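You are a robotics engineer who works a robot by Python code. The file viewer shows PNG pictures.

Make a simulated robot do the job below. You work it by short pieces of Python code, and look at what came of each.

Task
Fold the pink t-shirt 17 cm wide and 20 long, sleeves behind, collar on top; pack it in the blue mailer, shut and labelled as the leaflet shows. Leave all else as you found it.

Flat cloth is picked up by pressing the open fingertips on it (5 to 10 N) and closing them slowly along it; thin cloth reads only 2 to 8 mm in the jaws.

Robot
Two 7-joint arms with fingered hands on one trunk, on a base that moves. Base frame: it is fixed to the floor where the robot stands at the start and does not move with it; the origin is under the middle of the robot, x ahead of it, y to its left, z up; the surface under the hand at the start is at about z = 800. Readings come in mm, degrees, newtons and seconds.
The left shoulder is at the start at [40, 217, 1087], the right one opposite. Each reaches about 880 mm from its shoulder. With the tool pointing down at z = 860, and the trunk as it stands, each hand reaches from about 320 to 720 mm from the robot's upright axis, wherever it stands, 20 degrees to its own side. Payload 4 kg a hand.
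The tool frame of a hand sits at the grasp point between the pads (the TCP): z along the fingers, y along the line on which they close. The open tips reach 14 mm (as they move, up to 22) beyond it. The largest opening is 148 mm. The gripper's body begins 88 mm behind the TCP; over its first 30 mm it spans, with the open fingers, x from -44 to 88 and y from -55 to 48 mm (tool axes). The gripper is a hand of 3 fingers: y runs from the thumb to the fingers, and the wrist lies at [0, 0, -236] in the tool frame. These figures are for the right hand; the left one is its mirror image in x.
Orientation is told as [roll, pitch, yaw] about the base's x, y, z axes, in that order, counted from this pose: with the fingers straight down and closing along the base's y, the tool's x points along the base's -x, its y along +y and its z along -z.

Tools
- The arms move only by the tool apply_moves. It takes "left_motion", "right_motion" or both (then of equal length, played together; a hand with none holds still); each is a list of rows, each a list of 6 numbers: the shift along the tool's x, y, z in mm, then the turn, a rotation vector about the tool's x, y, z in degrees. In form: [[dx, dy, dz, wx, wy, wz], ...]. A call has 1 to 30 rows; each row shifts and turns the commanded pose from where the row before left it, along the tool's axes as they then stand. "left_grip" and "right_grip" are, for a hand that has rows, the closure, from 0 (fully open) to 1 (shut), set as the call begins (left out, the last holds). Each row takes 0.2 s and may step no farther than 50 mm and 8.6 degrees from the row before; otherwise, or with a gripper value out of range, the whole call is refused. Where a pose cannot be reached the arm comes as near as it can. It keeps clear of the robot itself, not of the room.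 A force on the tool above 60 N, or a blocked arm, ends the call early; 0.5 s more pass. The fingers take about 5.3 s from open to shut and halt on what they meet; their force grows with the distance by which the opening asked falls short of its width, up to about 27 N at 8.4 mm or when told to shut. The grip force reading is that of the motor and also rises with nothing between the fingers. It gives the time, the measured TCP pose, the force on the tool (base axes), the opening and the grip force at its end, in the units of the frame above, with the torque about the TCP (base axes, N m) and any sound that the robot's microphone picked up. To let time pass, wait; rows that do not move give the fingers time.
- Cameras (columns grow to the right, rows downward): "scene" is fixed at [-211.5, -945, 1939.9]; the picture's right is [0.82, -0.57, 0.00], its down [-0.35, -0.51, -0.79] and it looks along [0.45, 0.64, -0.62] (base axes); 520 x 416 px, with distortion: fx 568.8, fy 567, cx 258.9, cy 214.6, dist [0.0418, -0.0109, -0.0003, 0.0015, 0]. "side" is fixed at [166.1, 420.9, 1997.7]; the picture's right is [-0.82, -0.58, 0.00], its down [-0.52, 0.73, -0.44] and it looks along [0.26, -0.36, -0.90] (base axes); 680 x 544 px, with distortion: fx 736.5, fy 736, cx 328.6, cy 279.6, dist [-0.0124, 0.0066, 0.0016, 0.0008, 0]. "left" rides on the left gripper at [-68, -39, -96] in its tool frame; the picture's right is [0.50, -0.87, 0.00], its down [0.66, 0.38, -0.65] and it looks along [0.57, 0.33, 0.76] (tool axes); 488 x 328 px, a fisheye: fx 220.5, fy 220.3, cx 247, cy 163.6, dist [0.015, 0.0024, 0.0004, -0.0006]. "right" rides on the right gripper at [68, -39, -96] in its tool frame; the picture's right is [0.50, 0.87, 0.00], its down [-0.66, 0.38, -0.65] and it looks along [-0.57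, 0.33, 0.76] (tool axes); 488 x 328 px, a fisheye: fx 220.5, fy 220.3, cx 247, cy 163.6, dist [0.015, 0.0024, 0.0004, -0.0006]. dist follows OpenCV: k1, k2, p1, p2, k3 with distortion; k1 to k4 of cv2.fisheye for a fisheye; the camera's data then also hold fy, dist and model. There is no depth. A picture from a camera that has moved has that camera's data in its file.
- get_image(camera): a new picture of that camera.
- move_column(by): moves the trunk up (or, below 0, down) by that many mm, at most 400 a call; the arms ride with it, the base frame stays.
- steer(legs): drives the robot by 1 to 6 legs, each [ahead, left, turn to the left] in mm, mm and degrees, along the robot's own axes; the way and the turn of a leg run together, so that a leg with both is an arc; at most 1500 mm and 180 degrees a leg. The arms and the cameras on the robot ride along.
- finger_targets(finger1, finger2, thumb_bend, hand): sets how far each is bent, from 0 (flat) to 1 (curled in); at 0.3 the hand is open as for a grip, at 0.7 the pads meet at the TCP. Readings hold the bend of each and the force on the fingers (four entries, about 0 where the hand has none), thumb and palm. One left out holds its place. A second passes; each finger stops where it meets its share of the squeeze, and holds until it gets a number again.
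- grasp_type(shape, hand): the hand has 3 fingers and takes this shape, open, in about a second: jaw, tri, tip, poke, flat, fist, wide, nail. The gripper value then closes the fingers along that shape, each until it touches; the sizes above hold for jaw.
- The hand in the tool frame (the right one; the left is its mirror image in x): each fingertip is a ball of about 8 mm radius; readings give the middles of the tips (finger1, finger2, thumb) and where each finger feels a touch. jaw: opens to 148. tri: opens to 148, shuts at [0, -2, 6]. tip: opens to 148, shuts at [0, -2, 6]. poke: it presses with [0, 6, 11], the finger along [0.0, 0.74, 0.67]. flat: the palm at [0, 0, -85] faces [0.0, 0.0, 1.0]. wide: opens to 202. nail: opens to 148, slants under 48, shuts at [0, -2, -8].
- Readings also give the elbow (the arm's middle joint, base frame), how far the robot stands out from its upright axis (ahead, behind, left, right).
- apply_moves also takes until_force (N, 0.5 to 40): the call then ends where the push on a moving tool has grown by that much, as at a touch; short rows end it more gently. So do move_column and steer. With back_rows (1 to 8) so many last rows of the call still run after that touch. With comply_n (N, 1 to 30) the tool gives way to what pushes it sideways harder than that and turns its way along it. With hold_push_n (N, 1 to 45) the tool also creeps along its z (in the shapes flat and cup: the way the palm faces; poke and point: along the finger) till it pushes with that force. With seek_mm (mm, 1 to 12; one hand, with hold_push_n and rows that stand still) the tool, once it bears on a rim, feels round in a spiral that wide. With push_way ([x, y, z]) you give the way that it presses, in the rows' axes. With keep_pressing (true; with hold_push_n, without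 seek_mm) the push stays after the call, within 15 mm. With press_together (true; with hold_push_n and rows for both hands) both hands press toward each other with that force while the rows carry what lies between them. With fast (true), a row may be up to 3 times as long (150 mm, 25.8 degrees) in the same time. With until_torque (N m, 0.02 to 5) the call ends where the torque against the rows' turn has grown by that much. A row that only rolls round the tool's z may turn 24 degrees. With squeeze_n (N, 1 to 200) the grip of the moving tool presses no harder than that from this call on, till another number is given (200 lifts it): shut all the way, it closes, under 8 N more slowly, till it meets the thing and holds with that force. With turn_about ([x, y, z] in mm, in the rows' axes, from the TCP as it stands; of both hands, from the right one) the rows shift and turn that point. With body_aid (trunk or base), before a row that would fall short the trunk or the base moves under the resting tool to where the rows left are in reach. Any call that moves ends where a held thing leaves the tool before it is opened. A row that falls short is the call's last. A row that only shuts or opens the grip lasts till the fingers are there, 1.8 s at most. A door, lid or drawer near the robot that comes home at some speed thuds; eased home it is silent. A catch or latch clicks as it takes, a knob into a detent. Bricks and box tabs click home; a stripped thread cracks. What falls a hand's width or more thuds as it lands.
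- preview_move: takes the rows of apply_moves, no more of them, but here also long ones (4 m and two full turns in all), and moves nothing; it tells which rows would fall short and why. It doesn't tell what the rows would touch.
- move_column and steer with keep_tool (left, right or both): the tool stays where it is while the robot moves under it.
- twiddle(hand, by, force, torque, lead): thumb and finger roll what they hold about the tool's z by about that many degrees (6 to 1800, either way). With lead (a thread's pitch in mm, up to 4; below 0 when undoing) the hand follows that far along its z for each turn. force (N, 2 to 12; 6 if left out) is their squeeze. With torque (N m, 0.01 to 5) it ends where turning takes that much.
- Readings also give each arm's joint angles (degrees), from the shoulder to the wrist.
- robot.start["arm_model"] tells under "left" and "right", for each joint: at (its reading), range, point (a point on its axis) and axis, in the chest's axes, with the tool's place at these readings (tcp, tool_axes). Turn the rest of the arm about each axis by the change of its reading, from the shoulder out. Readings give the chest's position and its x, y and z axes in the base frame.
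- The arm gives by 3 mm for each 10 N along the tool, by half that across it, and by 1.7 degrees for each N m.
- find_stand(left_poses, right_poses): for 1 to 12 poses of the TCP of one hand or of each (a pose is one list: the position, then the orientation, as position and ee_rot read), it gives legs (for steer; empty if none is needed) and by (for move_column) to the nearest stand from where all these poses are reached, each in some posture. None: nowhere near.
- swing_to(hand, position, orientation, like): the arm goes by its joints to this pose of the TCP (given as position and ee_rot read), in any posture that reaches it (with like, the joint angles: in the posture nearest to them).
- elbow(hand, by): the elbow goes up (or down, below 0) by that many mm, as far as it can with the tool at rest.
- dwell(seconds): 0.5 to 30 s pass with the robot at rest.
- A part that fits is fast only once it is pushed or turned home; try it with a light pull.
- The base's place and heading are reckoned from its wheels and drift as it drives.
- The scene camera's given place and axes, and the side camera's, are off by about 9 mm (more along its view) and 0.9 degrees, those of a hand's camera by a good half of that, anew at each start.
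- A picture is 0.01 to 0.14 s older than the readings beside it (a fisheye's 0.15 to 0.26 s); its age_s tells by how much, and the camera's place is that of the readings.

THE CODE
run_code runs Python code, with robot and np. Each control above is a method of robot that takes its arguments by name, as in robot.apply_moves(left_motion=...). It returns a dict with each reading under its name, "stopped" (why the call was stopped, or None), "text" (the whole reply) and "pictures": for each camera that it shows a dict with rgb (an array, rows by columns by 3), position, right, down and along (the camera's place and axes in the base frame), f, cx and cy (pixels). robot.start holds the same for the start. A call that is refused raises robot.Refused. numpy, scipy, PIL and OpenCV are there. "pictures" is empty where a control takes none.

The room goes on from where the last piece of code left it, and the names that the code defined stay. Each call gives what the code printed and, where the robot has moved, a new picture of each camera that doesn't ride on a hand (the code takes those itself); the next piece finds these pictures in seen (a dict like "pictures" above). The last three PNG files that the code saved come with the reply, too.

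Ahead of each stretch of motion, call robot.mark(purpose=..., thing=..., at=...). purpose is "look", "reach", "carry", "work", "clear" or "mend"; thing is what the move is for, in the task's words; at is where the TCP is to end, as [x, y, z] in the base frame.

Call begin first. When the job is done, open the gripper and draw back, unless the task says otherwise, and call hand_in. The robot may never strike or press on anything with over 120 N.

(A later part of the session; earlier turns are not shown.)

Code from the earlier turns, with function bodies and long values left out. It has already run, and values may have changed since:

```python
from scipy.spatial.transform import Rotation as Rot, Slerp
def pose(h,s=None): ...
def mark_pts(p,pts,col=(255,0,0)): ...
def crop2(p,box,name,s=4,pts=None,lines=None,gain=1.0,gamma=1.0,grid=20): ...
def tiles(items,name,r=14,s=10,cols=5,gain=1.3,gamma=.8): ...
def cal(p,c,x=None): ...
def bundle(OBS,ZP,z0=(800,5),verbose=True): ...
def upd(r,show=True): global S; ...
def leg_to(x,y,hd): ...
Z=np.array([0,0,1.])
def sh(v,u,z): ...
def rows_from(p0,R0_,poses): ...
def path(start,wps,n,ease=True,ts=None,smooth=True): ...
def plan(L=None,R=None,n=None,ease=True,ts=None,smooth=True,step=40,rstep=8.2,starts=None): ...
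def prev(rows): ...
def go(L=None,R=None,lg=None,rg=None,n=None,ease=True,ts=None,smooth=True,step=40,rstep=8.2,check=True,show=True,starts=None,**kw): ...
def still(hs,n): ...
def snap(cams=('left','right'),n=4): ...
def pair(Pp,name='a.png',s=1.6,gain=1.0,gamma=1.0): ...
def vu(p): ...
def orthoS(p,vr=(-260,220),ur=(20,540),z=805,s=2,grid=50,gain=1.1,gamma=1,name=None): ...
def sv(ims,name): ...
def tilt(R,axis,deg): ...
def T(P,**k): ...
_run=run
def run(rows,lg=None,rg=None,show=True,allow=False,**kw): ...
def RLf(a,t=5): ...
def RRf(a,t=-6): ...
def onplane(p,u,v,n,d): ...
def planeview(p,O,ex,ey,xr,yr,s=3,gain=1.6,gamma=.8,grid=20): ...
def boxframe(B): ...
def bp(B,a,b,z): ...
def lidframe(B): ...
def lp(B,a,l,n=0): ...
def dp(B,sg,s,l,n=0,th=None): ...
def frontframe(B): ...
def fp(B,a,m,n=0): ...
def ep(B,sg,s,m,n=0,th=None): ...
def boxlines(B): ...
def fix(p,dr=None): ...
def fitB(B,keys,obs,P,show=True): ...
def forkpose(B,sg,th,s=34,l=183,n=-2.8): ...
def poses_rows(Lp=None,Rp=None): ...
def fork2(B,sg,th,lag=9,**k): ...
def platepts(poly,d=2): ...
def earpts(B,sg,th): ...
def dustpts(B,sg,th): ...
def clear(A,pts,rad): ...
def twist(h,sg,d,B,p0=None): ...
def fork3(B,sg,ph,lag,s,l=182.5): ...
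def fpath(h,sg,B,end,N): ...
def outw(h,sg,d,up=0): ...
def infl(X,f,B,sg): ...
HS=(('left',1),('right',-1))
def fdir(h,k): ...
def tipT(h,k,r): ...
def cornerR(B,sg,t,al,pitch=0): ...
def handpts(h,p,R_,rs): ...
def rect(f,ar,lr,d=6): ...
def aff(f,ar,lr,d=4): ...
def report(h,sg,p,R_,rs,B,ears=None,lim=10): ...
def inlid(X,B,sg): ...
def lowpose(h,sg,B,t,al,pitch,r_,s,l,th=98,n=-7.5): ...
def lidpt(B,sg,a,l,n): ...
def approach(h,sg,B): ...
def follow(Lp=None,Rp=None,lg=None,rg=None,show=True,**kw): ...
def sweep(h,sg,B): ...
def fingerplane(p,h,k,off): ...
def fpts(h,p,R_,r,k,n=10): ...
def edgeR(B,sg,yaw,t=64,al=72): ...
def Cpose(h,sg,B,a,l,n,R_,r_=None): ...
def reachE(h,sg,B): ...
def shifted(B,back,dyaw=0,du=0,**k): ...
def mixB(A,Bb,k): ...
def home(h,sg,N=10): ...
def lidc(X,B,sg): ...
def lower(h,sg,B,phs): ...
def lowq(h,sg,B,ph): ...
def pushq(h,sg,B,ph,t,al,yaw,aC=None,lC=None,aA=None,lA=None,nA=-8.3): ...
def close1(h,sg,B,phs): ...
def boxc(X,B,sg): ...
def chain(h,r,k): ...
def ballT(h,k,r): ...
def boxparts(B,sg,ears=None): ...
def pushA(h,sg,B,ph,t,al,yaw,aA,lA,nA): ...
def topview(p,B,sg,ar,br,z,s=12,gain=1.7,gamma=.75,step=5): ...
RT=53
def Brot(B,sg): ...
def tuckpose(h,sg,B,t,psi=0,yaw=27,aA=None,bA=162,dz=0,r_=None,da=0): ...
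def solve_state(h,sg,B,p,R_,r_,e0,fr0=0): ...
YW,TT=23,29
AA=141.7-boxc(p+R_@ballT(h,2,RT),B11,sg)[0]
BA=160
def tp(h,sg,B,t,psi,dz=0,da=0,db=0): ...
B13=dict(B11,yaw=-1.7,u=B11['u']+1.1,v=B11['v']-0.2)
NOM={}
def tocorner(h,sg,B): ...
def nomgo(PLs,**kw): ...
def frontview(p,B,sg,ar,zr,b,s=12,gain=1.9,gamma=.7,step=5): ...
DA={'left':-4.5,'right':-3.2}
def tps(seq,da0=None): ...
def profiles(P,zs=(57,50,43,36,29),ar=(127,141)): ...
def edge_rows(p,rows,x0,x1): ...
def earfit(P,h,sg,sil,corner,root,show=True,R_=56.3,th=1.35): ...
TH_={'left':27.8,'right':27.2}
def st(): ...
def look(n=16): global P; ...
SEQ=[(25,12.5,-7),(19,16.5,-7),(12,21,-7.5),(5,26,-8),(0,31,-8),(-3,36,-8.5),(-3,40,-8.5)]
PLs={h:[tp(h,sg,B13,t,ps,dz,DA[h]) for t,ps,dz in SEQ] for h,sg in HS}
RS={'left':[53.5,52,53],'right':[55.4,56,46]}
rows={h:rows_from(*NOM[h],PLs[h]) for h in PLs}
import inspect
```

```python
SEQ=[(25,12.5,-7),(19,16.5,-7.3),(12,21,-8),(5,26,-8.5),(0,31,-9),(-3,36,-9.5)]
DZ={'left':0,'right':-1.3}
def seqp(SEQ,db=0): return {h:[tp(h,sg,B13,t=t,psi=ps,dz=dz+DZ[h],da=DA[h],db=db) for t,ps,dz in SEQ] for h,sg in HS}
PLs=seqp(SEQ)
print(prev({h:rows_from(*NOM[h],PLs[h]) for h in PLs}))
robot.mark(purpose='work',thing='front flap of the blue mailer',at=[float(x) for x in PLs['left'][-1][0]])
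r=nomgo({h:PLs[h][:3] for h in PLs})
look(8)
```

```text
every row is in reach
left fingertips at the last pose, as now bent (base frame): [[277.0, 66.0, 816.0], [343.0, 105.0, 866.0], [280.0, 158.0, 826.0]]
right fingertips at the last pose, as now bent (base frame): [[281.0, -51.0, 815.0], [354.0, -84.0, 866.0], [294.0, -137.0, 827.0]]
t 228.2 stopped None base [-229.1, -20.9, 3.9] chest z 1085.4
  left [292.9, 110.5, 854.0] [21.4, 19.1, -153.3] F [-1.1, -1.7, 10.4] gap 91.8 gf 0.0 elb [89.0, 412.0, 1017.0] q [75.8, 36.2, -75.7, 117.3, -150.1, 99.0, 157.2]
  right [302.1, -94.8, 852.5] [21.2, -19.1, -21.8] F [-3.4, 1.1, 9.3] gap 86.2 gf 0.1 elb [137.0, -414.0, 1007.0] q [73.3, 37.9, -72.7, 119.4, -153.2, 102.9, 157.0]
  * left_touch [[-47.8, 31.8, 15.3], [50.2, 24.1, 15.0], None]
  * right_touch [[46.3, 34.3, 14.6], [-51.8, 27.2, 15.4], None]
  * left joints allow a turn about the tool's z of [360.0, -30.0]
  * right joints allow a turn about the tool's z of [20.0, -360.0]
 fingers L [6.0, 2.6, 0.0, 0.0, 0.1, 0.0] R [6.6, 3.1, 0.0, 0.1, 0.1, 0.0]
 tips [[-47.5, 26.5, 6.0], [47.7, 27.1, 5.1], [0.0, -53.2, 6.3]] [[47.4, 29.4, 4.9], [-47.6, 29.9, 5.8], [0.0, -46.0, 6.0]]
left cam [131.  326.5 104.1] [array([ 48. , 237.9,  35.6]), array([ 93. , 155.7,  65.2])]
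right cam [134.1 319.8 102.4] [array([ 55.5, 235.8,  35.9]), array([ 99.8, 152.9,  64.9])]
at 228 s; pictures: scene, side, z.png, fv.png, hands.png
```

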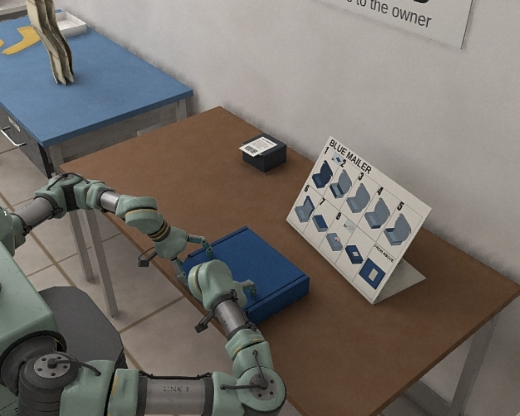

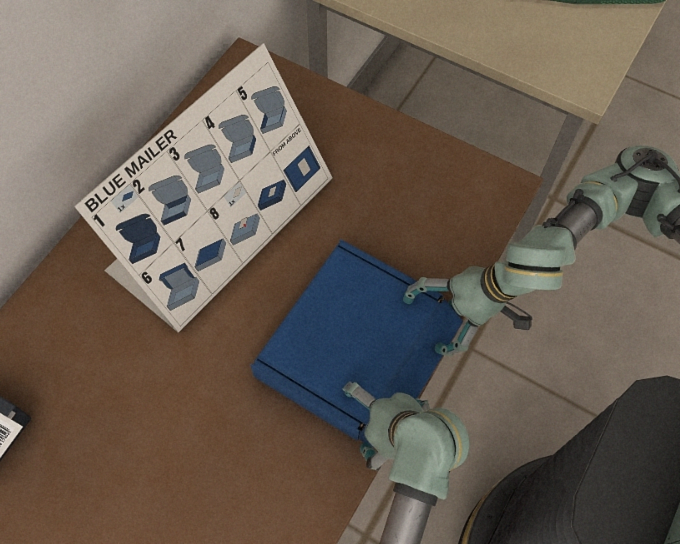

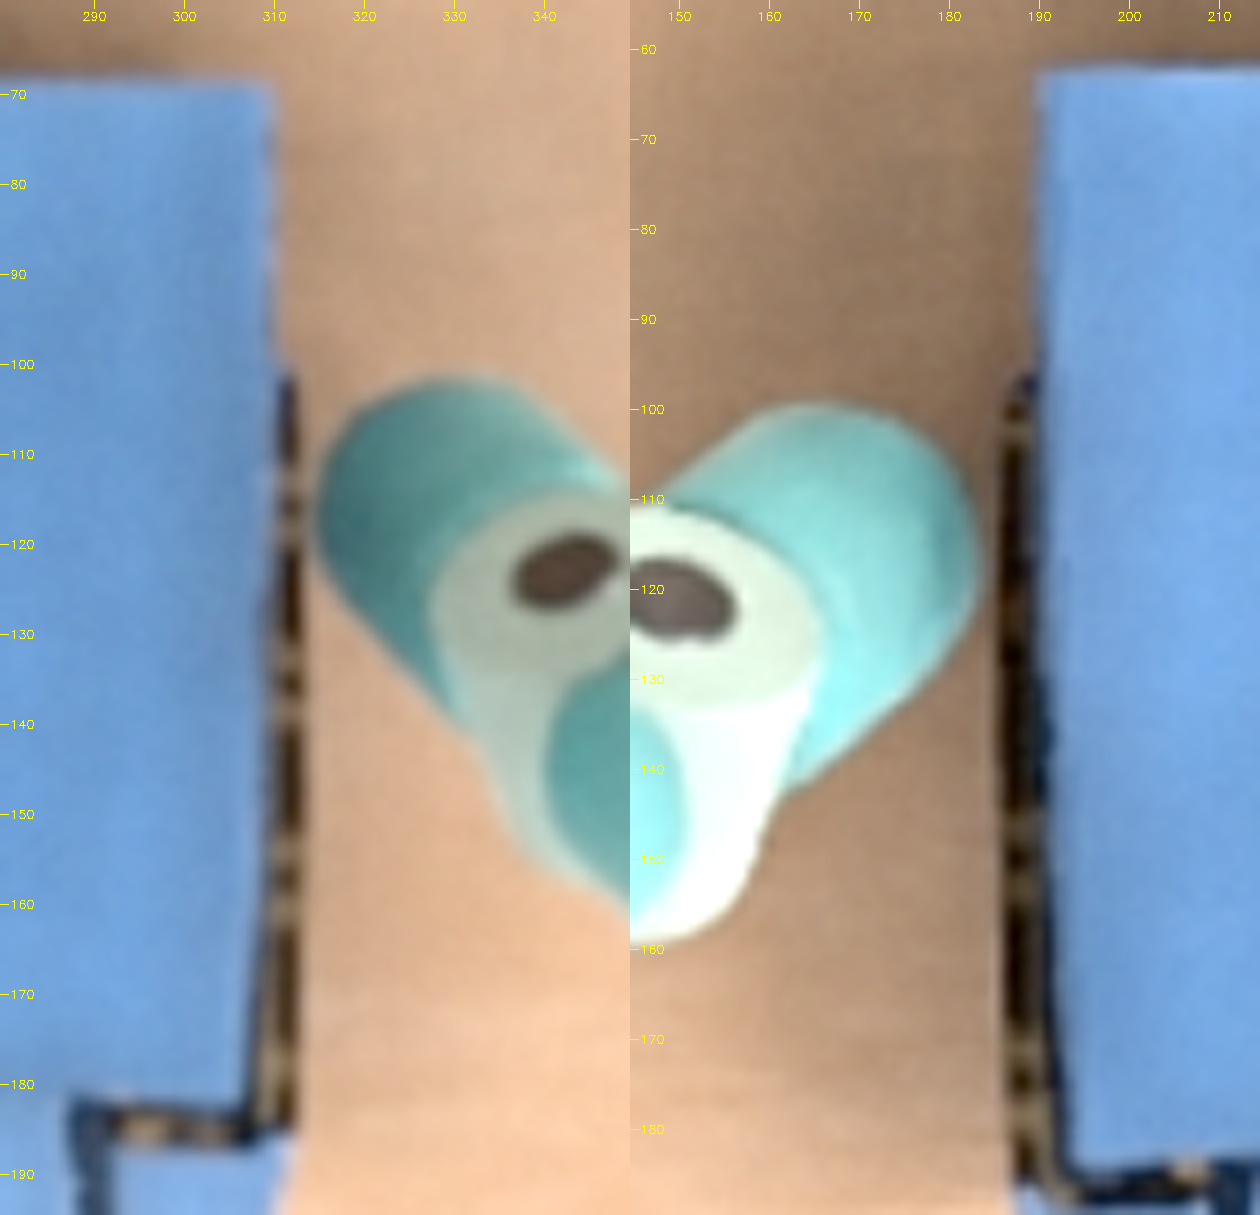

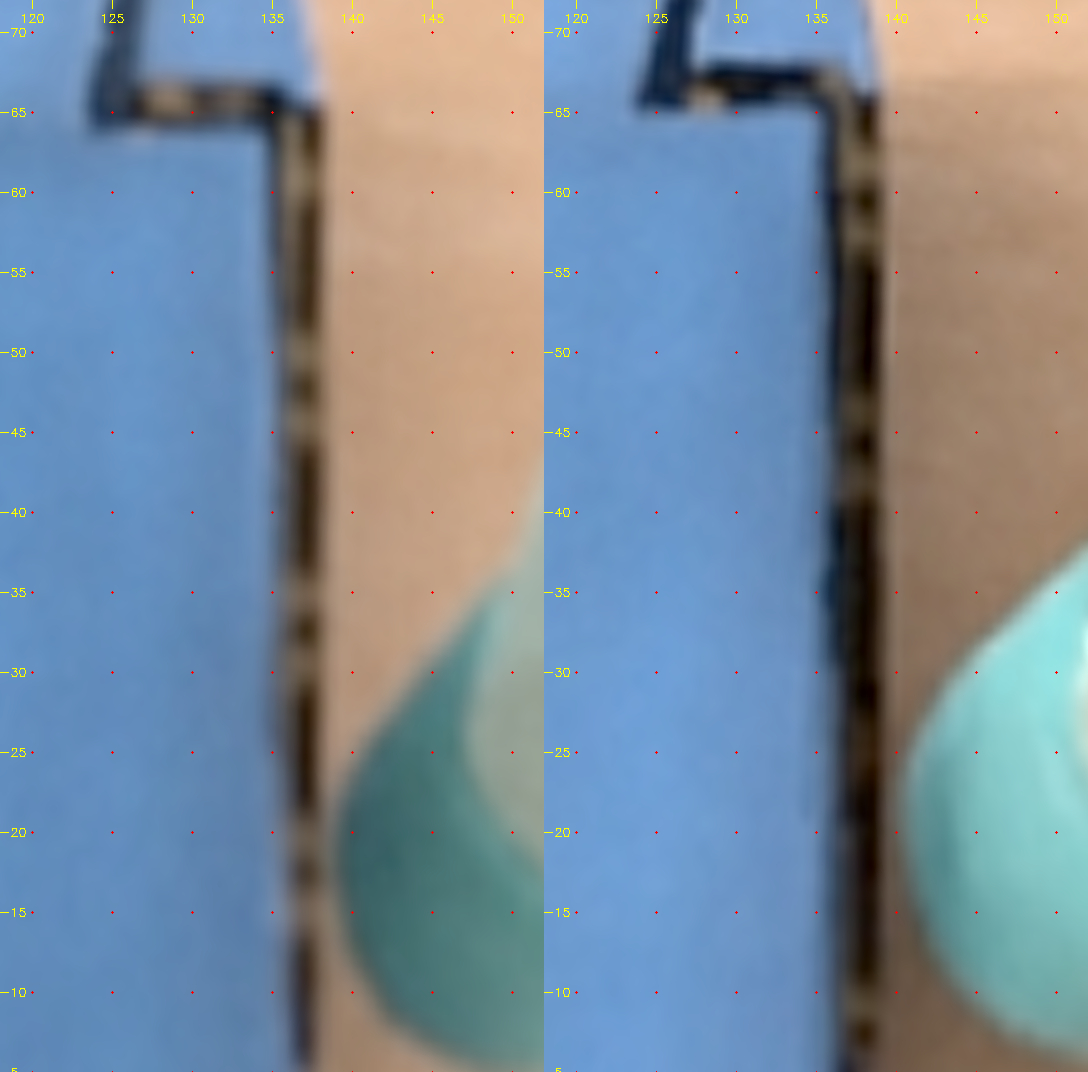

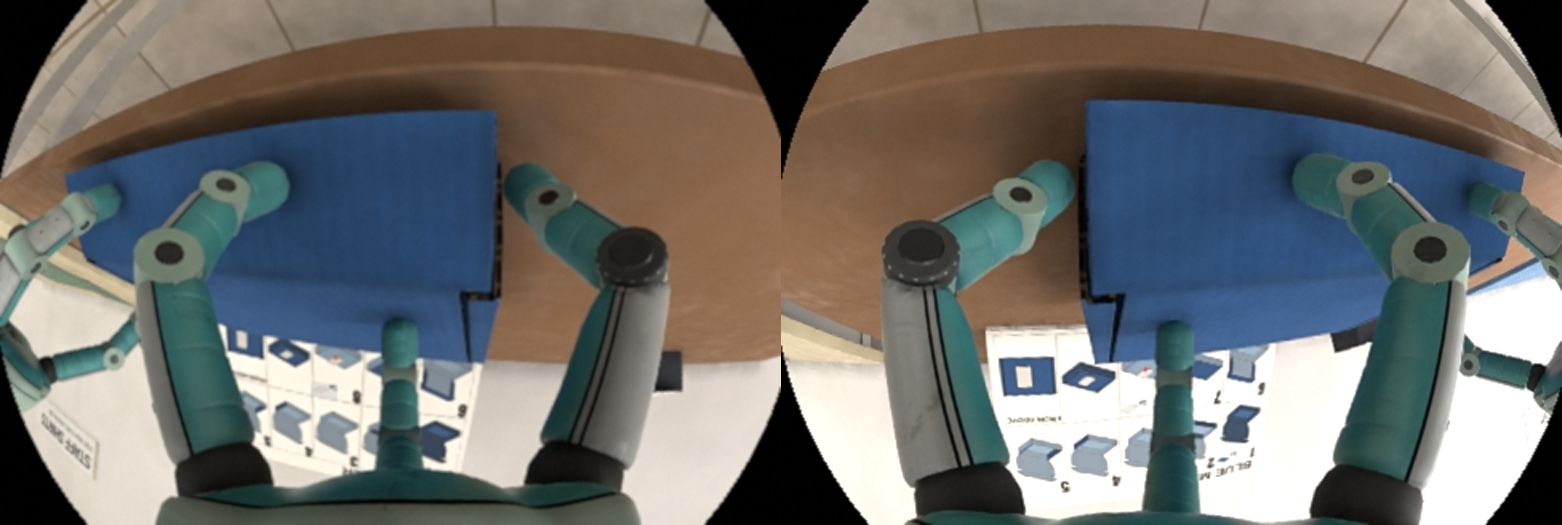

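```python
def tp2(h,sg,t,psi,dz,yw=0,db=0,da=0):
    p,R_=tp(h,sg,B13,t=t,psi=psi,dz=dz+DZ[h],da=DA[h]+da,db=db)
    A=p+R_@ballT(h,1,RT);R2=tilt(R_,Z,sg*yw)
    return A-R2@ballT(h,1,RT),R2
def desc(h,sg,p,R_,r=(53,53,53)):
    c=[np.round(boxc(p+R_@ballT(h,k,r[k]),B13,sg)).tolist() for k in range(3)]
    return c,'wrist',np.round(boxc(p+R_@[0,0,-236],B13,sg)).tolist()
for (t,ps,yw) in [(-3,36,0),(0,31,10),(0,31,20),(5,31,15),(10,33,15),(0,33,-10),(5,36,10),(10,38,10),(15,40,10),(5,28,25),(10,42,0),(15,45,0)]:
    W={h:tp2(h,sg,t,ps,-9.5,yw) for h,sg in HS}
    rows={h:rows_from(*NOM[h],path(NOM[h],[W[h]],5,False)) for h in W}
    tx=prev(rows)
    print((t,ps,yw),desc('left',1,*W['left']),tx.split('\nleft fingertips')[0][:330].replace('\n',' | '))
print(robot.start['arm_model']['left'])
```

```text
(-3, 36, 0) ([[55.0, 228.0, 14.0], [91.0, 160.0, 64.0], [146.0, 222.0, 24.0]], 'wrist', [86.0, 343.0, 235.0]) every row is in reach
(0, 31, 10) ([[43.0, 225.0, 21.0], [91.0, 160.0, 64.0], [135.0, 231.0, 26.0]], 'wrist', [68.0, 329.0, 246.0]) every row is in reach
(0, 31, 20) ([[33.0, 216.0, 21.0], [91.0, 160.0, 64.0], [122.0, 238.0, 26.0]], 'wrist', [39.0, 323.0, 246.0]) left hand would fall short: row 4, 5 (row 4: joint 5, 7 at its end (1 is at the shoulder); short by 3.0 mm and 3.0 degrees; another posture of the arm reaches the last pose; with body_aid the robot looks for a place from which the rows are in reach) | right hand would fall short: row 4, 5 (row 4: joint 5, 7 at its end (1 is at the
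(5, 31, 15) ([[38.0, 221.0, 21.0], [91.0, 160.0, 64.0], [129.0, 231.0, 20.0]], 'wrist', [71.0, 337.0, 239.0]) left hand would fall short: row 5 (row 5: joint 5, 7 at its end (1 is at the shoulder); short by 3.0 mm and 4.0 degrees; another posture of the arm reaches the last pose; with body_aid the robot looks for a place from which the rows are in reach) | right hand would fall short: row 4, 5 (row 4: joint 5, 7 at its end (1 is at the sh
(10, 33, 15) ([[38.0, 219.0, 18.0], [91.0, 160.0, 64.0], [130.0, 226.0, 13.0]], 'wrist', [86.0, 352.0, 224.0]) left hand would fall short: row 4, 5 (row 4: joint 5, 7 at its end (1 is at the shoulder); short by 4.0 mm and 4.0 degrees; another posture of the arm reaches the last pose; with body_aid the robot looks for a place from which the rows are in reach) | right hand would fall short: row 4, 5 (row 4: joint 5, 7 at its end (1 is at the
(0, 33, -10) ([[68.0, 236.0, 18.0], [91.0, 160.0, 64.0], [156.0, 211.0, 24.0]], 'wrist', [128.0, 333.0, 240.0]) every row is in reach
(5, 36, 10) ([[44.0, 221.0, 14.0], [91.0, 160.0, 64.0], [136.0, 224.0, 15.0]], 'wrist', [84.0, 353.0, 223.0]) left hand would fall short: row 4, 5 (row 4: joint 5, 7 at its end (1 is at the shoulder); short by 3.0 mm and 3.0 degrees; another posture of the arm reaches the last pose; with body_aid the robot looks for a place from which the rows are in reach) | right hand would fall short: row 4, 5 (row 4: joint 5, 7 at its end (1 is at the
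(10, 38, 10) ([[44.0, 219.0, 12.0], [91.0, 160.0, 64.0], [136.0, 218.0, 8.0]], 'wrist', [101.0, 364.0, 208.0]) left hand would fall short: row 4, 5 (row 4: joint 5, 7 at its end (1 is at the shoulder); short by 4.0 mm and 4.0 degrees; another posture of the arm reaches the last pose; with body_aid the robot looks for a place from which the rows are in reach) | right hand would fall short: row 4, 5 (row 4: joint 5, 7 at its end (1 is at the
(15, 40, 10) ([[45.0, 218.0, 10.0], [91.0, 160.0, 64.0], [136.0, 211.0, 2.0]], 'wrist', [118.0, 374.0, 190.0]) left hand would fall short: row 4, 5 (row 4: joint 5, 7 at its end (1 is at the shoulder); short by 4.0 mm and 4.0 degrees; another posture of the arm reaches the last pose; with body_aid the robot looks for a place from which the rows are in reach) | right hand would fall short: row 3, 4, 5 (row 3: joint 5, 7 at its end (1 is at 
(5, 28, 25) ([[27.0, 212.0, 24.0], [91.0, 160.0, 64.0], [115.0, 239.0, 24.0]], 'wrist', [44.0, 322.0, 248.0]) left hand would fall short: row 4, 5 (row 4: joint 5, 7 at its end (1 is at the shoulder); short by 4.0 mm and 5.0 degrees; another posture of the arm reaches the last pose; with body_aid the robot looks for a place from which the rows are in reach) | right hand would fall short: row 4, 5 (row 4: joint 5, 7 at its end (1 is at the
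(10, 42, 0) ([[55.0, 223.0, 8.0], [91.0, 160.0, 64.0], [145.0, 205.0, 5.0]], 'wrist', [136.0, 369.0, 193.0]) left hand would fall short: row 4, 5 (row 4: joint 5, 7 at its end (1 is at the shoulder); short by 4.0 mm and 4.0 degrees; another posture of the arm reaches the last pose; with body_aid the robot looks for a place from which the rows are in reach) | right hand would fall short: row 4, 5 (row 4: joint 5, 7 at its end (1 is at the
(15, 45, 0) ([[55.0, 220.0, 4.0], [91.0, 160.0, 64.0], [144.0, 197.0, -2.0]], 'wrist', [155.0, 376.0, 172.0]) left hand would fall short: row 4, 5 (row 4: joint 5, 7 at its end (1 is at the shoulder); short by 5.0 mm and 5.0 degrees; another posture of the arm reaches the last pose; with body_aid the robot looks for a place from which the rows are in reach) | right hand would fall short: row 3, 4, 5 (row 3: joint 5, 7 at its end (1 is at 
{'at': [107.98, 40.33, -101.52, 75.8, -114.8, 114.43, -93.45], 'range': [[-66.0, 170.0], [-23.0, 147.0], [-147.0, 147.0], [2.0, 144.0], [-164.0, 164.0], [-164.0, 164.0], [-172.0, 172.0]], 'point': [[34.8, 146.1, 1.0], [34.8, 216.2, 1.1], [114.2, 287.1, 27.2], [319.3, 430.1, 88.6], [408.5, 404.2, 101.5], [563.8, 297.4, 114.1], [564.3, 297.4, 59.1]], 'axis': [[0.0, -1.0, -0.0003], [-0.3132, -0.0003, 0.9497], [-0.724, -0.6471, -0.239], [0.1841, 0.1526, -0.971], [-0.822, 0.5655, -0.067], [-0.0544, 0.8646, 0.4996], [-0.0085, 0.0002, 1.0]], 'slides': [False, False, False, False, False, False, False], 'tcp': [565.8, 297.4, -121.6], 'tool_axes': [[-1.0, 0.0023, -0.0085], [0.0023, 1.0, -0.0001], [0.0085, -0.0002, -1.0]]}
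at 228 s; pictures: scene, side
```

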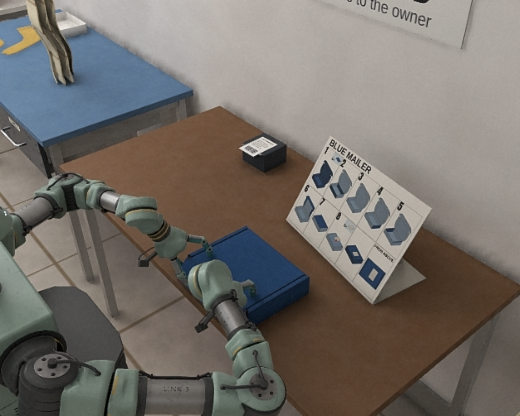

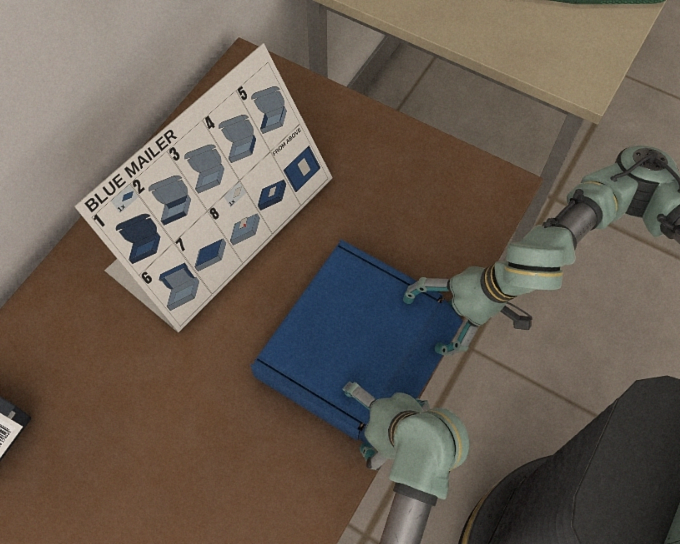

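```python
for h,sg in HS: print(h,'nom',NOM[h][0].round(1),'act',pose(h)[0],'drot',Rot.from_matrix(pose(h)[1]@NOM[h][1].T).as_rotvec(degrees=True).round(1))
DZ={'left':0,'right':-0.7}
SEQ=[(6,25.5,-10.5,1),(1,30,-12,3),(-2,33,-13,5)]
PLs={h:[tp2(h,sg,*q) for q in SEQ] for h,sg in HS}
tx=prev({h:rows_from(*NOM[h],PLs[h]) for h in PLs});print(tx)
print(desc('left',1,*PLs['left'][-1]),desc('right',-1,*PLs['right'][-1]))
assert 'every row' in tx
r=nomgo(PLs)
for h,sg in HS: print(h,'nom',NOM[h][0].round(1),'act',pose(h)[0],'drot',Rot.from_matrix(pose(h)[1]@NOM[h][1].T).as_rotvec(degrees=True).round(1))
look(8)
```

```text
left nom [294.4 110.9 849.3] act [292.9 110.5 854. ] drot [-0.8 -0.2 -0.5]
right nom [303.2 -95.6 848. ] act [302.1 -94.8 852.5] drot [ 0.6 -0.1  0.4]
every row is in reach
left fingertips at the last pose, as now bent (base frame): [[278.0, 60.0, 816.0], [345.0, 105.0, 863.0], [274.0, 152.0, 825.0]]
right fingertips at the last pose, as now bent (base frame): [[282.0, -44.0, 817.0], [355.0, -84.0, 864.0], [289.0, -132.0, 826.0]]
([[49.0, 227.0, 15.0], [91.0, 160.0, 61.0], [141.0, 228.0, 23.0]], 'wrist', [74.0, 334.0, 239.0]) ([[59.0, 227.0, 14.0], [101.0, 160.0, 60.0], [150.0, 228.0, 22.0]], 'wrist', [84.0, 334.0, 239.0])
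t 229.5 stopped None base [-229.0, -20.8, 3.9] chest z 1086.2
  left [293.4, 103.6, 846.0] [13.1, 30.3, -146.2] F [-4.1, -2.1, 13.1] gap 92.1 gf 0.0 elb [127.0, 360.0, 1062.0] q [86.2, 26.7, -93.5, 118.6, -164.4, 111.6, 172.5]
  right [303.1, -89.6, 845.0] [13.2, -29.5, -28.4] F [-3.6, 0.3, 8.6] gap 87.7 gf 0.1 elb [170.0, -362.0, 1060.0] q [85.6, 29.4, -92.6, 120.0, -164.4, 112.6, 172.9]
  * left_touch [[-45.3, 28.6, 15.1], [48.5, 33.3, 13.7], None]
  * right_touch [[46.6, 30.8, 14.8], [-51.1, 34.2, 12.5], None]
  * left joints allow a turn about the tool's z of [360.0, 0.0]
  * right joints allow a turn about the tool's z of [0.0, -360.0]
 fingers L [6.7, 7.1, 0.1, 0.0, 0.0, 0.1] R [2.9, 7.2, 0.0, 0.1, 0.0, 0.1]
 tips [[-46.1, 22.9, 6.2], [50.4, 29.4, 6.1], [0.0, -53.2, 6.3]] [[48.1, 25.8, 6.4], [-52.4, 30.4, 6.2], [0.0, -46.0, 6.0]]
left nom [295.7 105.4 840. ] act [293.4 103.6 846. ] drot [-0.5 -0.6 -0.9]
right nom [304.1 -89.9 839.3] act [303.1 -89.6 845. ] drot [1.  0.1 1.5]
left cam [ 92.2 334.5  85.8] [array([ 46.4, 225.4,  15.7]), array([ 84.3, 155. ,  65.2])]
right cam [100.5 325.4  85.9] [array([ 54.5, 224.9,  15.3]), array([ 95. , 151.8,  66.1])]
at 229 s; pictures: scene, side, z.png, fv.png, hands.png
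```

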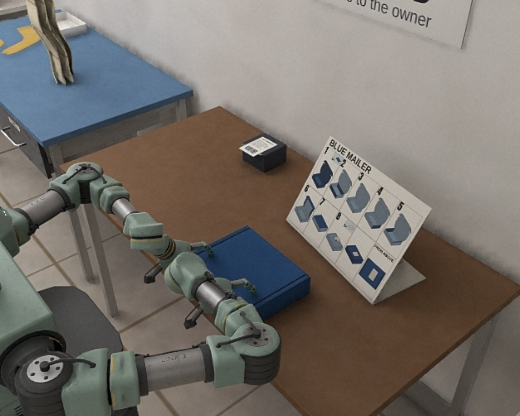

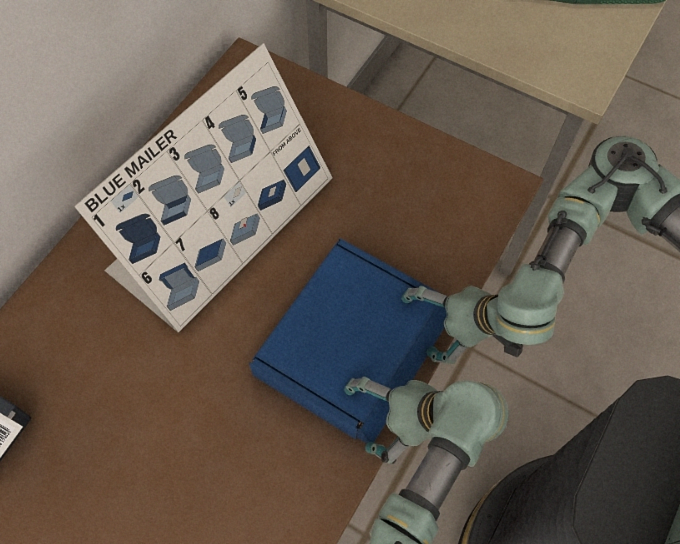

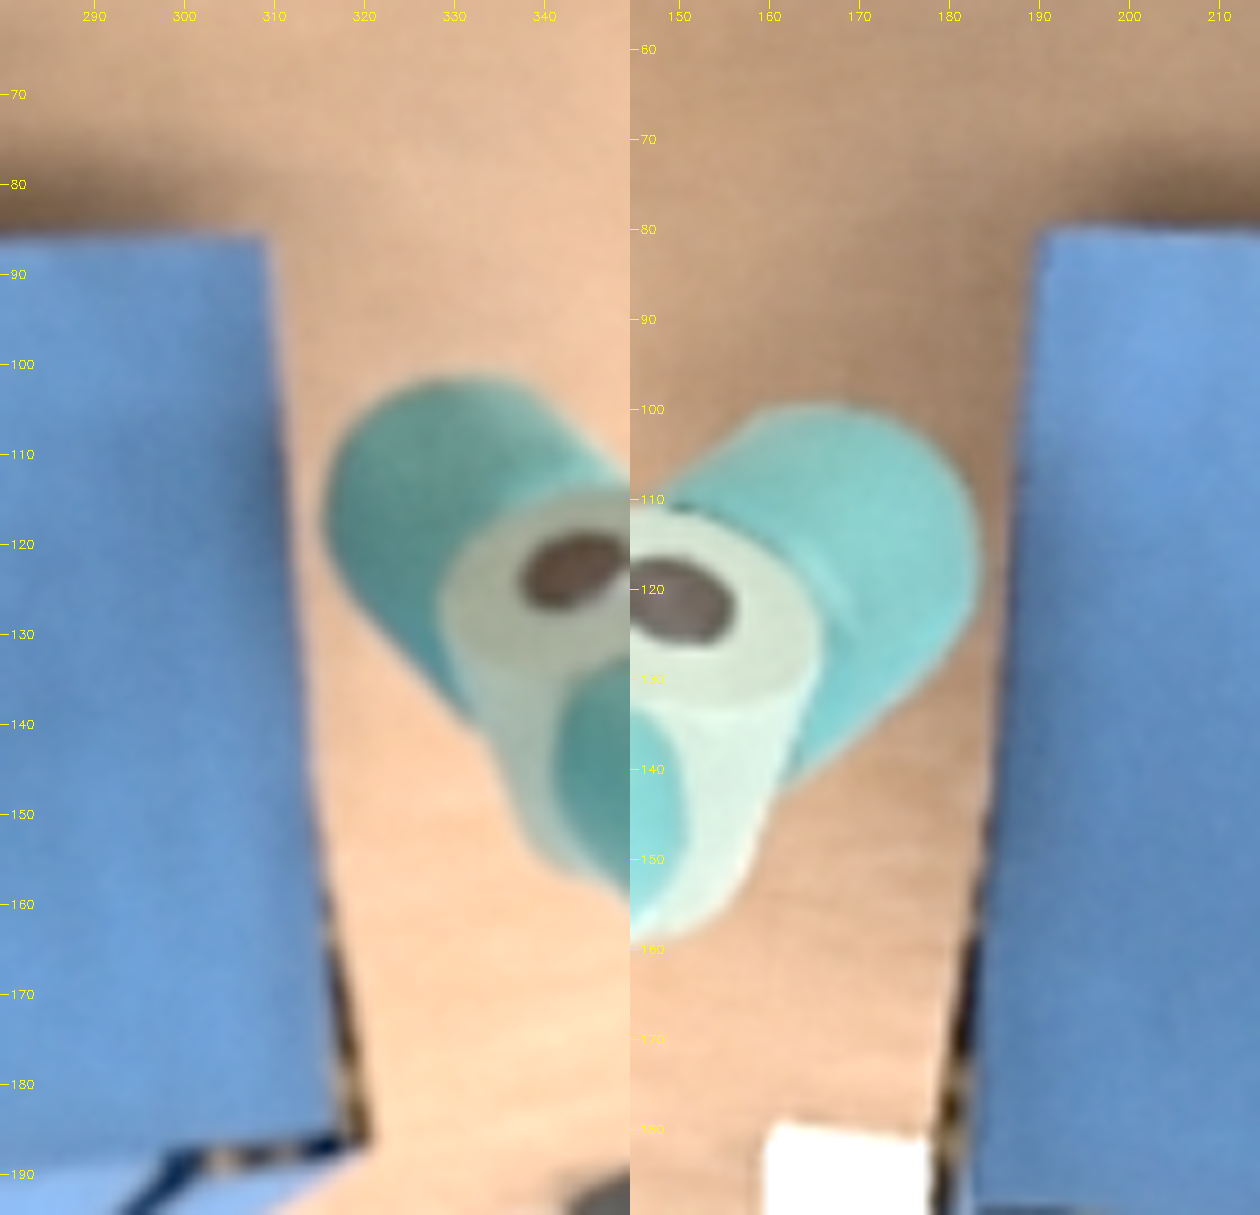

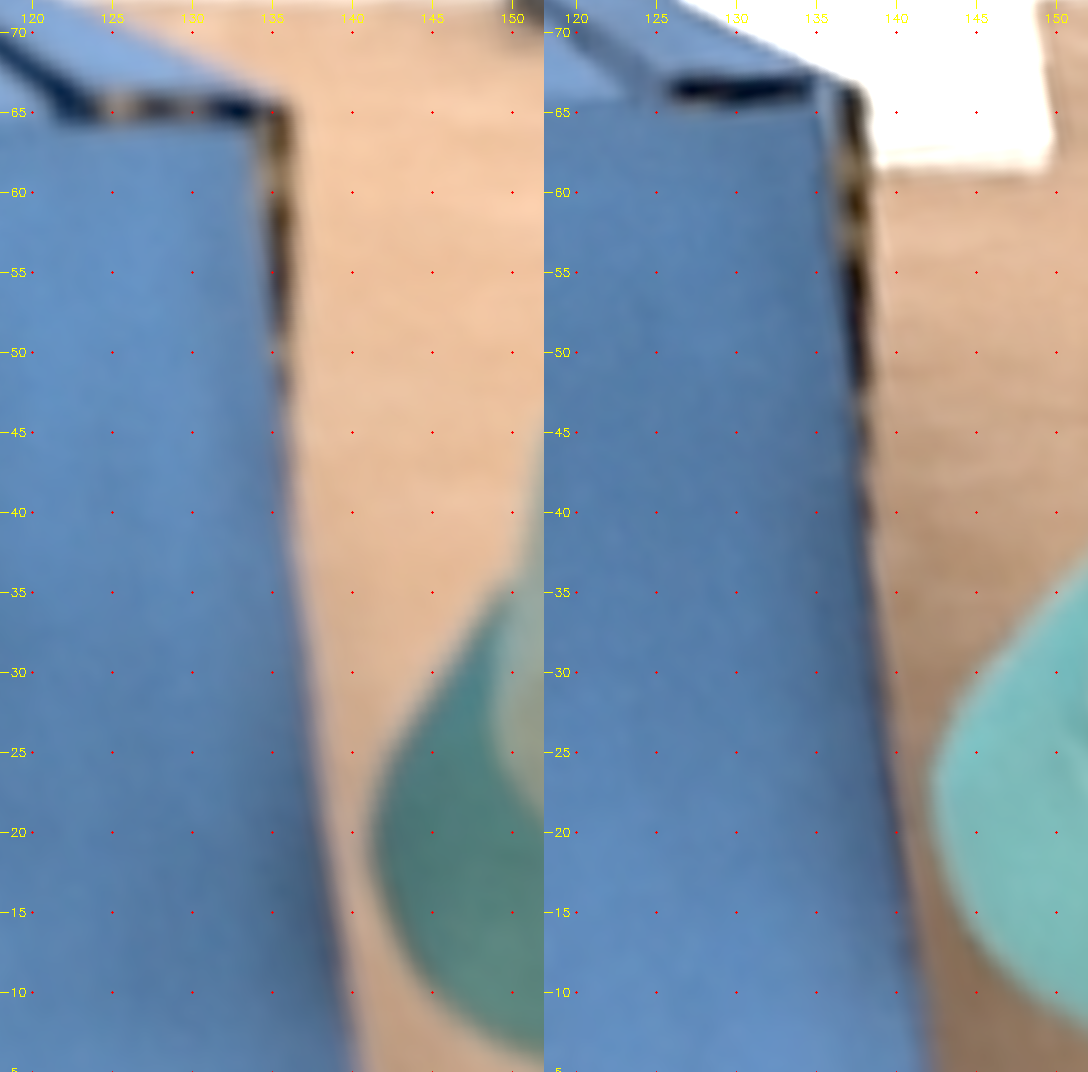

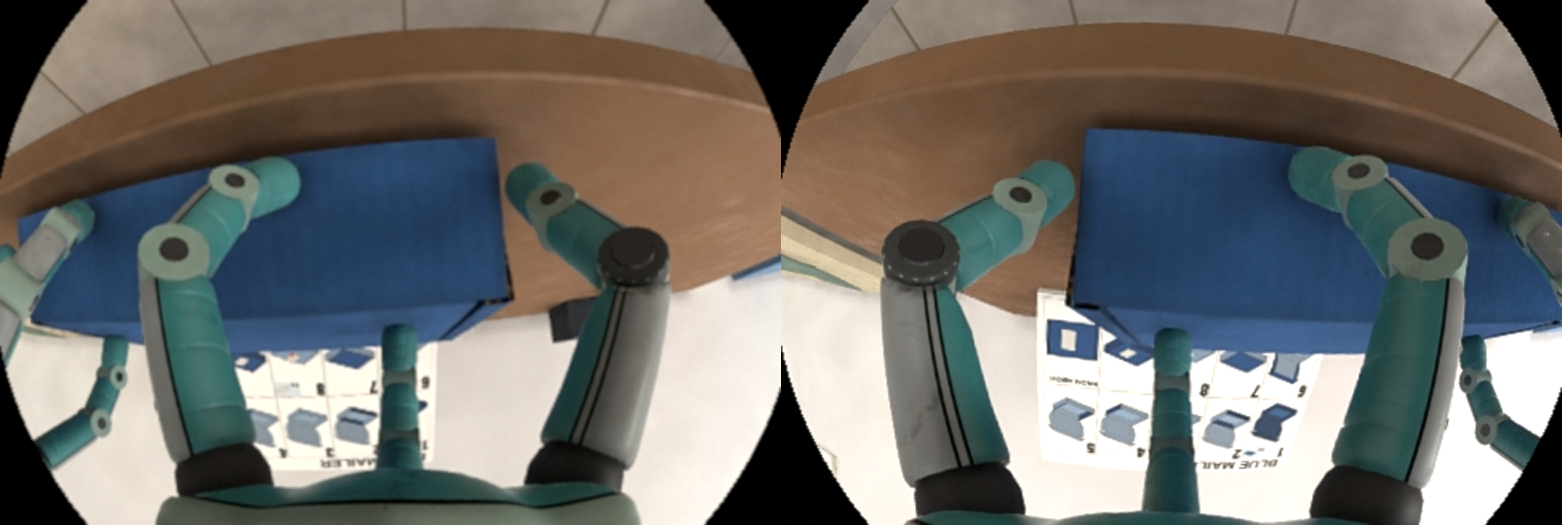

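```python
B14=dict(B13);B14['v']+=3;B14['fr']=70;B14['eL']=B14['eR']=90
O,ea,eb=boxframe(B14)
Rv=tp2('left',1,0,0,0,0)[1]
Wp=[tp2('left',1,0,22,-5,3),tp2('left',1,0,7,12,0,db=-8,da=-10),(O+25*ea+140*eb+(65.8+15+16)*Z,Rv),(O+5*ea+120*eb+(65.8+15+4)*Z,Rv)]
PL=path(NOM['left'],Wp,10,True)
rows={'left':rows_from(*NOM['left'],PL)}
print(np.round(rows['left'],1));print(prev(rows))
HR=handpts('right',*pose('right'),[55,60,46])
for p,R_ in PL:
    HL=handpts('left',p,R_,53)
    c=min(((np.linalg.norm(a[0][:,None]-b[0][None],axis=2)-a[1][:,None]-b[1][None]).min(),ka,kb) for ka,a in HL.items() for kb,b in HR.items())
    print(desc('left',1,p,R_)[0],report('left',1,p,R_,53,B14,None,8),'| hands',round(c[0]),c[1:])
for yw,ps,t in[(5,33,-2),(2,33,-2),(0,34,-2)]:
    W=tp2('right',-1,t,ps,-10,yw,db=-24);print(desc('right',-1,*W),prev({'right':rows_from(*NOM['right'],path(NOM['right'],[W],6,False))})[:200])
```

```text
[[  1.8  -0.8  -4.8   0.5  -3.2   0.6]
 [  2.9   0.2  -7.1   0.6  -4.7   0.9]
 [  4.5   2.3 -10.4   1.5  -5.7   1.1]
 [  6.1   6.2 -14.6   2.3  -6.4   1.3]
 [  4.8   9.1  -7.5   2.   -5.2   0.9]
 [ 11.2  23.8  -2.1   0.9  -2.1   0. ]
 [ 14.2  30.4  -0.8   0.8  -1.9  -0. ]
 [ 11.1  24.8  -0.2   0.7  -1.7   0. ]
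 [  6.8  16.5   5.    0.1  -0.1  -0. ]
 [  4.4  11.2   7.    0.    0.    0. ]]
every row is in reach
left fingertips at the last pose, as now bent (base frame): [[360.0, -19.0, 879.0], [449.0, 17.0, 879.0], [369.0, 69.0, 879.0]]
[[50.0, 231.0, 21.0], [92.0, 160.0, 63.0], [142.0, 229.0, 28.0]] f1-lid -8, f0-front 0, f2-front 4, f2-ear 4, f0-table 13, f2-table 21 | hands 47 ('wrist', 'wrist')
[[51.0, 235.0, 31.0], [92.0, 160.0, 66.0], [143.0, 231.0, 36.0]] f1-lid -7, f0-front 7, f0-table 23 | hands 56 ('wrist', 'wrist')
[[51.0, 238.0, 46.0], [90.0, 159.0, 73.0], [142.0, 231.0, 49.0]] f1-lid -1 | hands 68 ('wrist', 'wrist')
[[48.0, 237.0, 65.0], [86.0, 155.0, 83.0], [140.0, 228.0, 68.0]]  | hands 77 ('f0', 'f0')
[[42.0, 233.0, 77.0], [78.0, 149.0, 87.0], [134.0, 222.0, 79.0]]  | hands 76 ('f0', 'palm')
[[25.0, 214.0, 83.0], [61.0, 130.0, 89.0], [116.0, 203.0, 84.0]]  | hands 64 ('f0', 'palm')
[[2.0, 190.0, 87.0], [38.0, 105.0, 89.0], [94.0, 179.0, 87.0]]  | hands 56 ('f0', 'palm')
[[-16.0, 170.0, 88.0], [20.0, 86.0, 89.0], [75.0, 159.0, 88.0]]  | hands 56 ('f0', 'f1')
[[-29.0, 157.0, 84.0], [7.0, 73.0, 84.0], [62.0, 146.0, 84.0]]  | hands 45 ('f0', 'f1')
[[-37.0, 149.0, 76.0], [-1.0, 64.0, 76.0], [54.0, 138.0, 76.0]] f2-lid 3 | hands 38 ('f0', 'f1')
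([[59.0, 203.0, 17.0], [101.0, 136.0, 63.0], [150.0, 204.0, 25.0]], 'wrist', [84.0, 310.0, 242.0]) every row is in reach
right fingertips at the last pose, as now bent (base frame): [[305.0, -46.0, 819.0], [383.0, -83.0, 869.0], [315.0, -131.0, 829.0]]
([[62.0, 206.0, 17.0], [101.0, 136.0, 63.0], [153.0, 201.0, 25.0]], 'wrist', [93.0, 311.0, 242.0]) every row is in reach
right fingertips at the last pose, as now bent (base frame): [[303.0, -50.0, 820.0], [383.0, -83.0, 869.0], [317.0, -135.0, 830.0]]
([[65.0, 206.0, 16.0], [101.0, 136.0, 63.0], [156.0, 198.0, 24.0]], 'wrist', [99.0, 314.0, 239.0]) every row is in reach
right fingertips at the last pose, as now bent (base frame): [[302.0, -52.0, 818.0], [383.0, -82.0, 869.0], [320.0, -137.0, 828.0]]
at 229 s; pictures: scene, side
```

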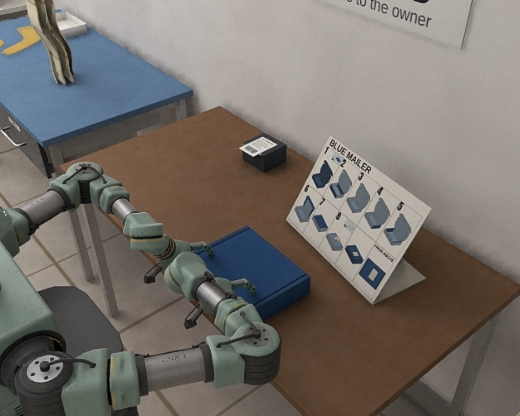

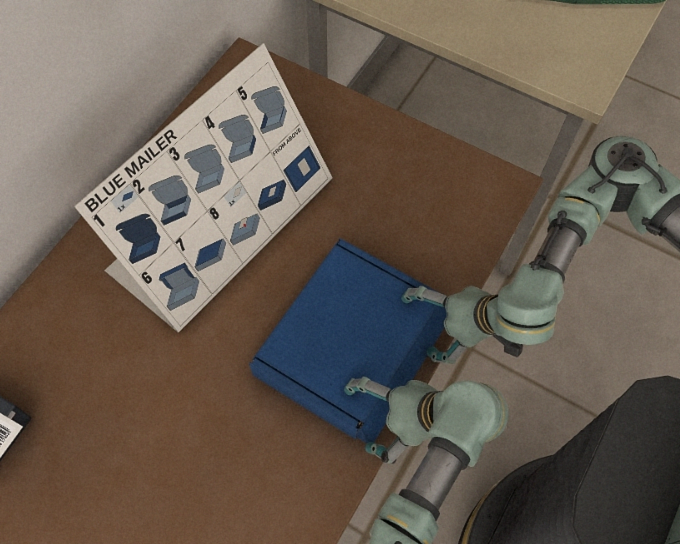

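```python
robot.mark(purpose='reach',thing='lid of the blue mailer, to hold it down',at=[float(x) for x in PL[-1][0]])
r=follow_nom=nomgo({'left':PL})
if not r['stopped']:
    robot.mark(purpose='work',thing='lid of the blue mailer, hold it down',at=[float(x) for x in PL[-1][0]-[0,0,4]])
    r=_run({'left':[[0,0,3,0,0,0],[0,0,3,0,0,0],[0,0,2,0,0,0],[0,0,0,0,0,0],[0,0,0,0,0,0]]},hold_push_n=22,keep_pressing=True)
st()
look(8)
```

```text
t 232.3 stopped None base [-229.0, -20.8, 3.9] chest z 1086.1
  left [391.0, 20.9, 884.7] [-0.2, 0.3, -154.5] F [0.0, 0.6, 0.5] gap 90.7 gf 0.1 elb [164.0, 189.0, 1109.0] q [93.4, -0.8, -89.4, 46.7, -125.7, 113.3, 121.8]
  right [304.8, -89.5, 846.2] [13.5, -29.7, -28.4] F [-1.4, 0.4, 11.3] gap 87.7 gf 0.0 elb [170.0, -363.0, 1061.0] q [85.9, 29.4, -92.7, 120.4, -164.7, 112.7, 173.0]
  * right_touch [[47.5, 35.4, 13.5], [-49.6, 32.9, 14.4], None]
  * left joints allow a turn about the tool's z of [290.0, -60.0]
 fingers L [0.1, 0.0, 0.0, 0.0, 0.0, 0.0] R [5.6, 10.8, 0.0, 0.0, 0.0, 0.0]
 tips [[-45.8, 27.1, 5.4], [45.9, 27.2, 6.1], [0.0, -53.2, 6.3]] [[49.7, 30.5, 5.3], [-50.2, 28.8, 5.4], [0.0, -46.0, 6.0]]
t 233.9 stopped None base [-229.0, -20.9, 3.9] chest z 1086.2
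  left [391.0, 21.0, 879.8] [0.5, 0.1, -154.4] F [0.8, 2.2, 23.5] gap 89.5 gf 0.1 elb [164.0, 189.0, 1104.0] q [92.6, -0.8, -89.0, 45.8, -125.4, 112.3, 121.6]
  right [303.7, -89.2, 847.1] [13.7, -29.8, -28.6] F [-2.4, 0.5, 11.6] gap 86.2 gf 0.1 elb [170.0, -363.0, 1061.0] q [85.7, 29.4, -92.6, 120.1, -164.7, 112.5, 173.1]
  * left_mean force [-0.17, 1.43, 24.08]
  * left_still pressing with 22
  * left_touch [[-47.9, 26.0, 14.4], [47.8, 26.3, 14.7], [0.0, -58.0, 13.1]]
  * right_mean force [-1.95, 0.79, 11.34]
  * right_touch [[45.4, 34.2, 14.9], [-47.9, 32.5, 13.6], None]
  * left joints allow a turn about the tool's z of [290.0, -60.0]
left [0.46, 0.46, 0.46] [[-45.5, 25.6, 4.8], [45.5, 26.3, 5.3], [0.0, -53.2, 6.3]] [14.0, 3.8, 0.0, 0.0, 4.4, 0.1] 89.5 0.1 [391.0, 21.0, 879.8] [0.5, 0.1, -154.4] [0.8, 2.2, 23.5]
right [0.45, 0.44, 0.5] [[47.3, 29.5, 6.1], [-49.2, 28.6, 6.1], [0.0, -46.0, 6.0]] [5.3, 11.6, 0.1, 0.1, 0.1, 0.0] 86.2 0.1 [303.7, -89.2, 847.1] [13.7, -29.8, -28.6] [-2.4, 0.5, 11.6]
left cam [ 17.8 198.9 179. ] [array([-38.2, 151.5,  65.2]), array([-0.8, 63.4, 65.1]), array([ 57.9, 140.5,  65.9])]
right cam [100.2 324.9  87.2] [array([ 51.5, 221.8,  18.7]), array([ 94.8, 153.8,  65.8])]
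at 234 s; pictures: scene, side, z.png, fv.png, hands.png
```

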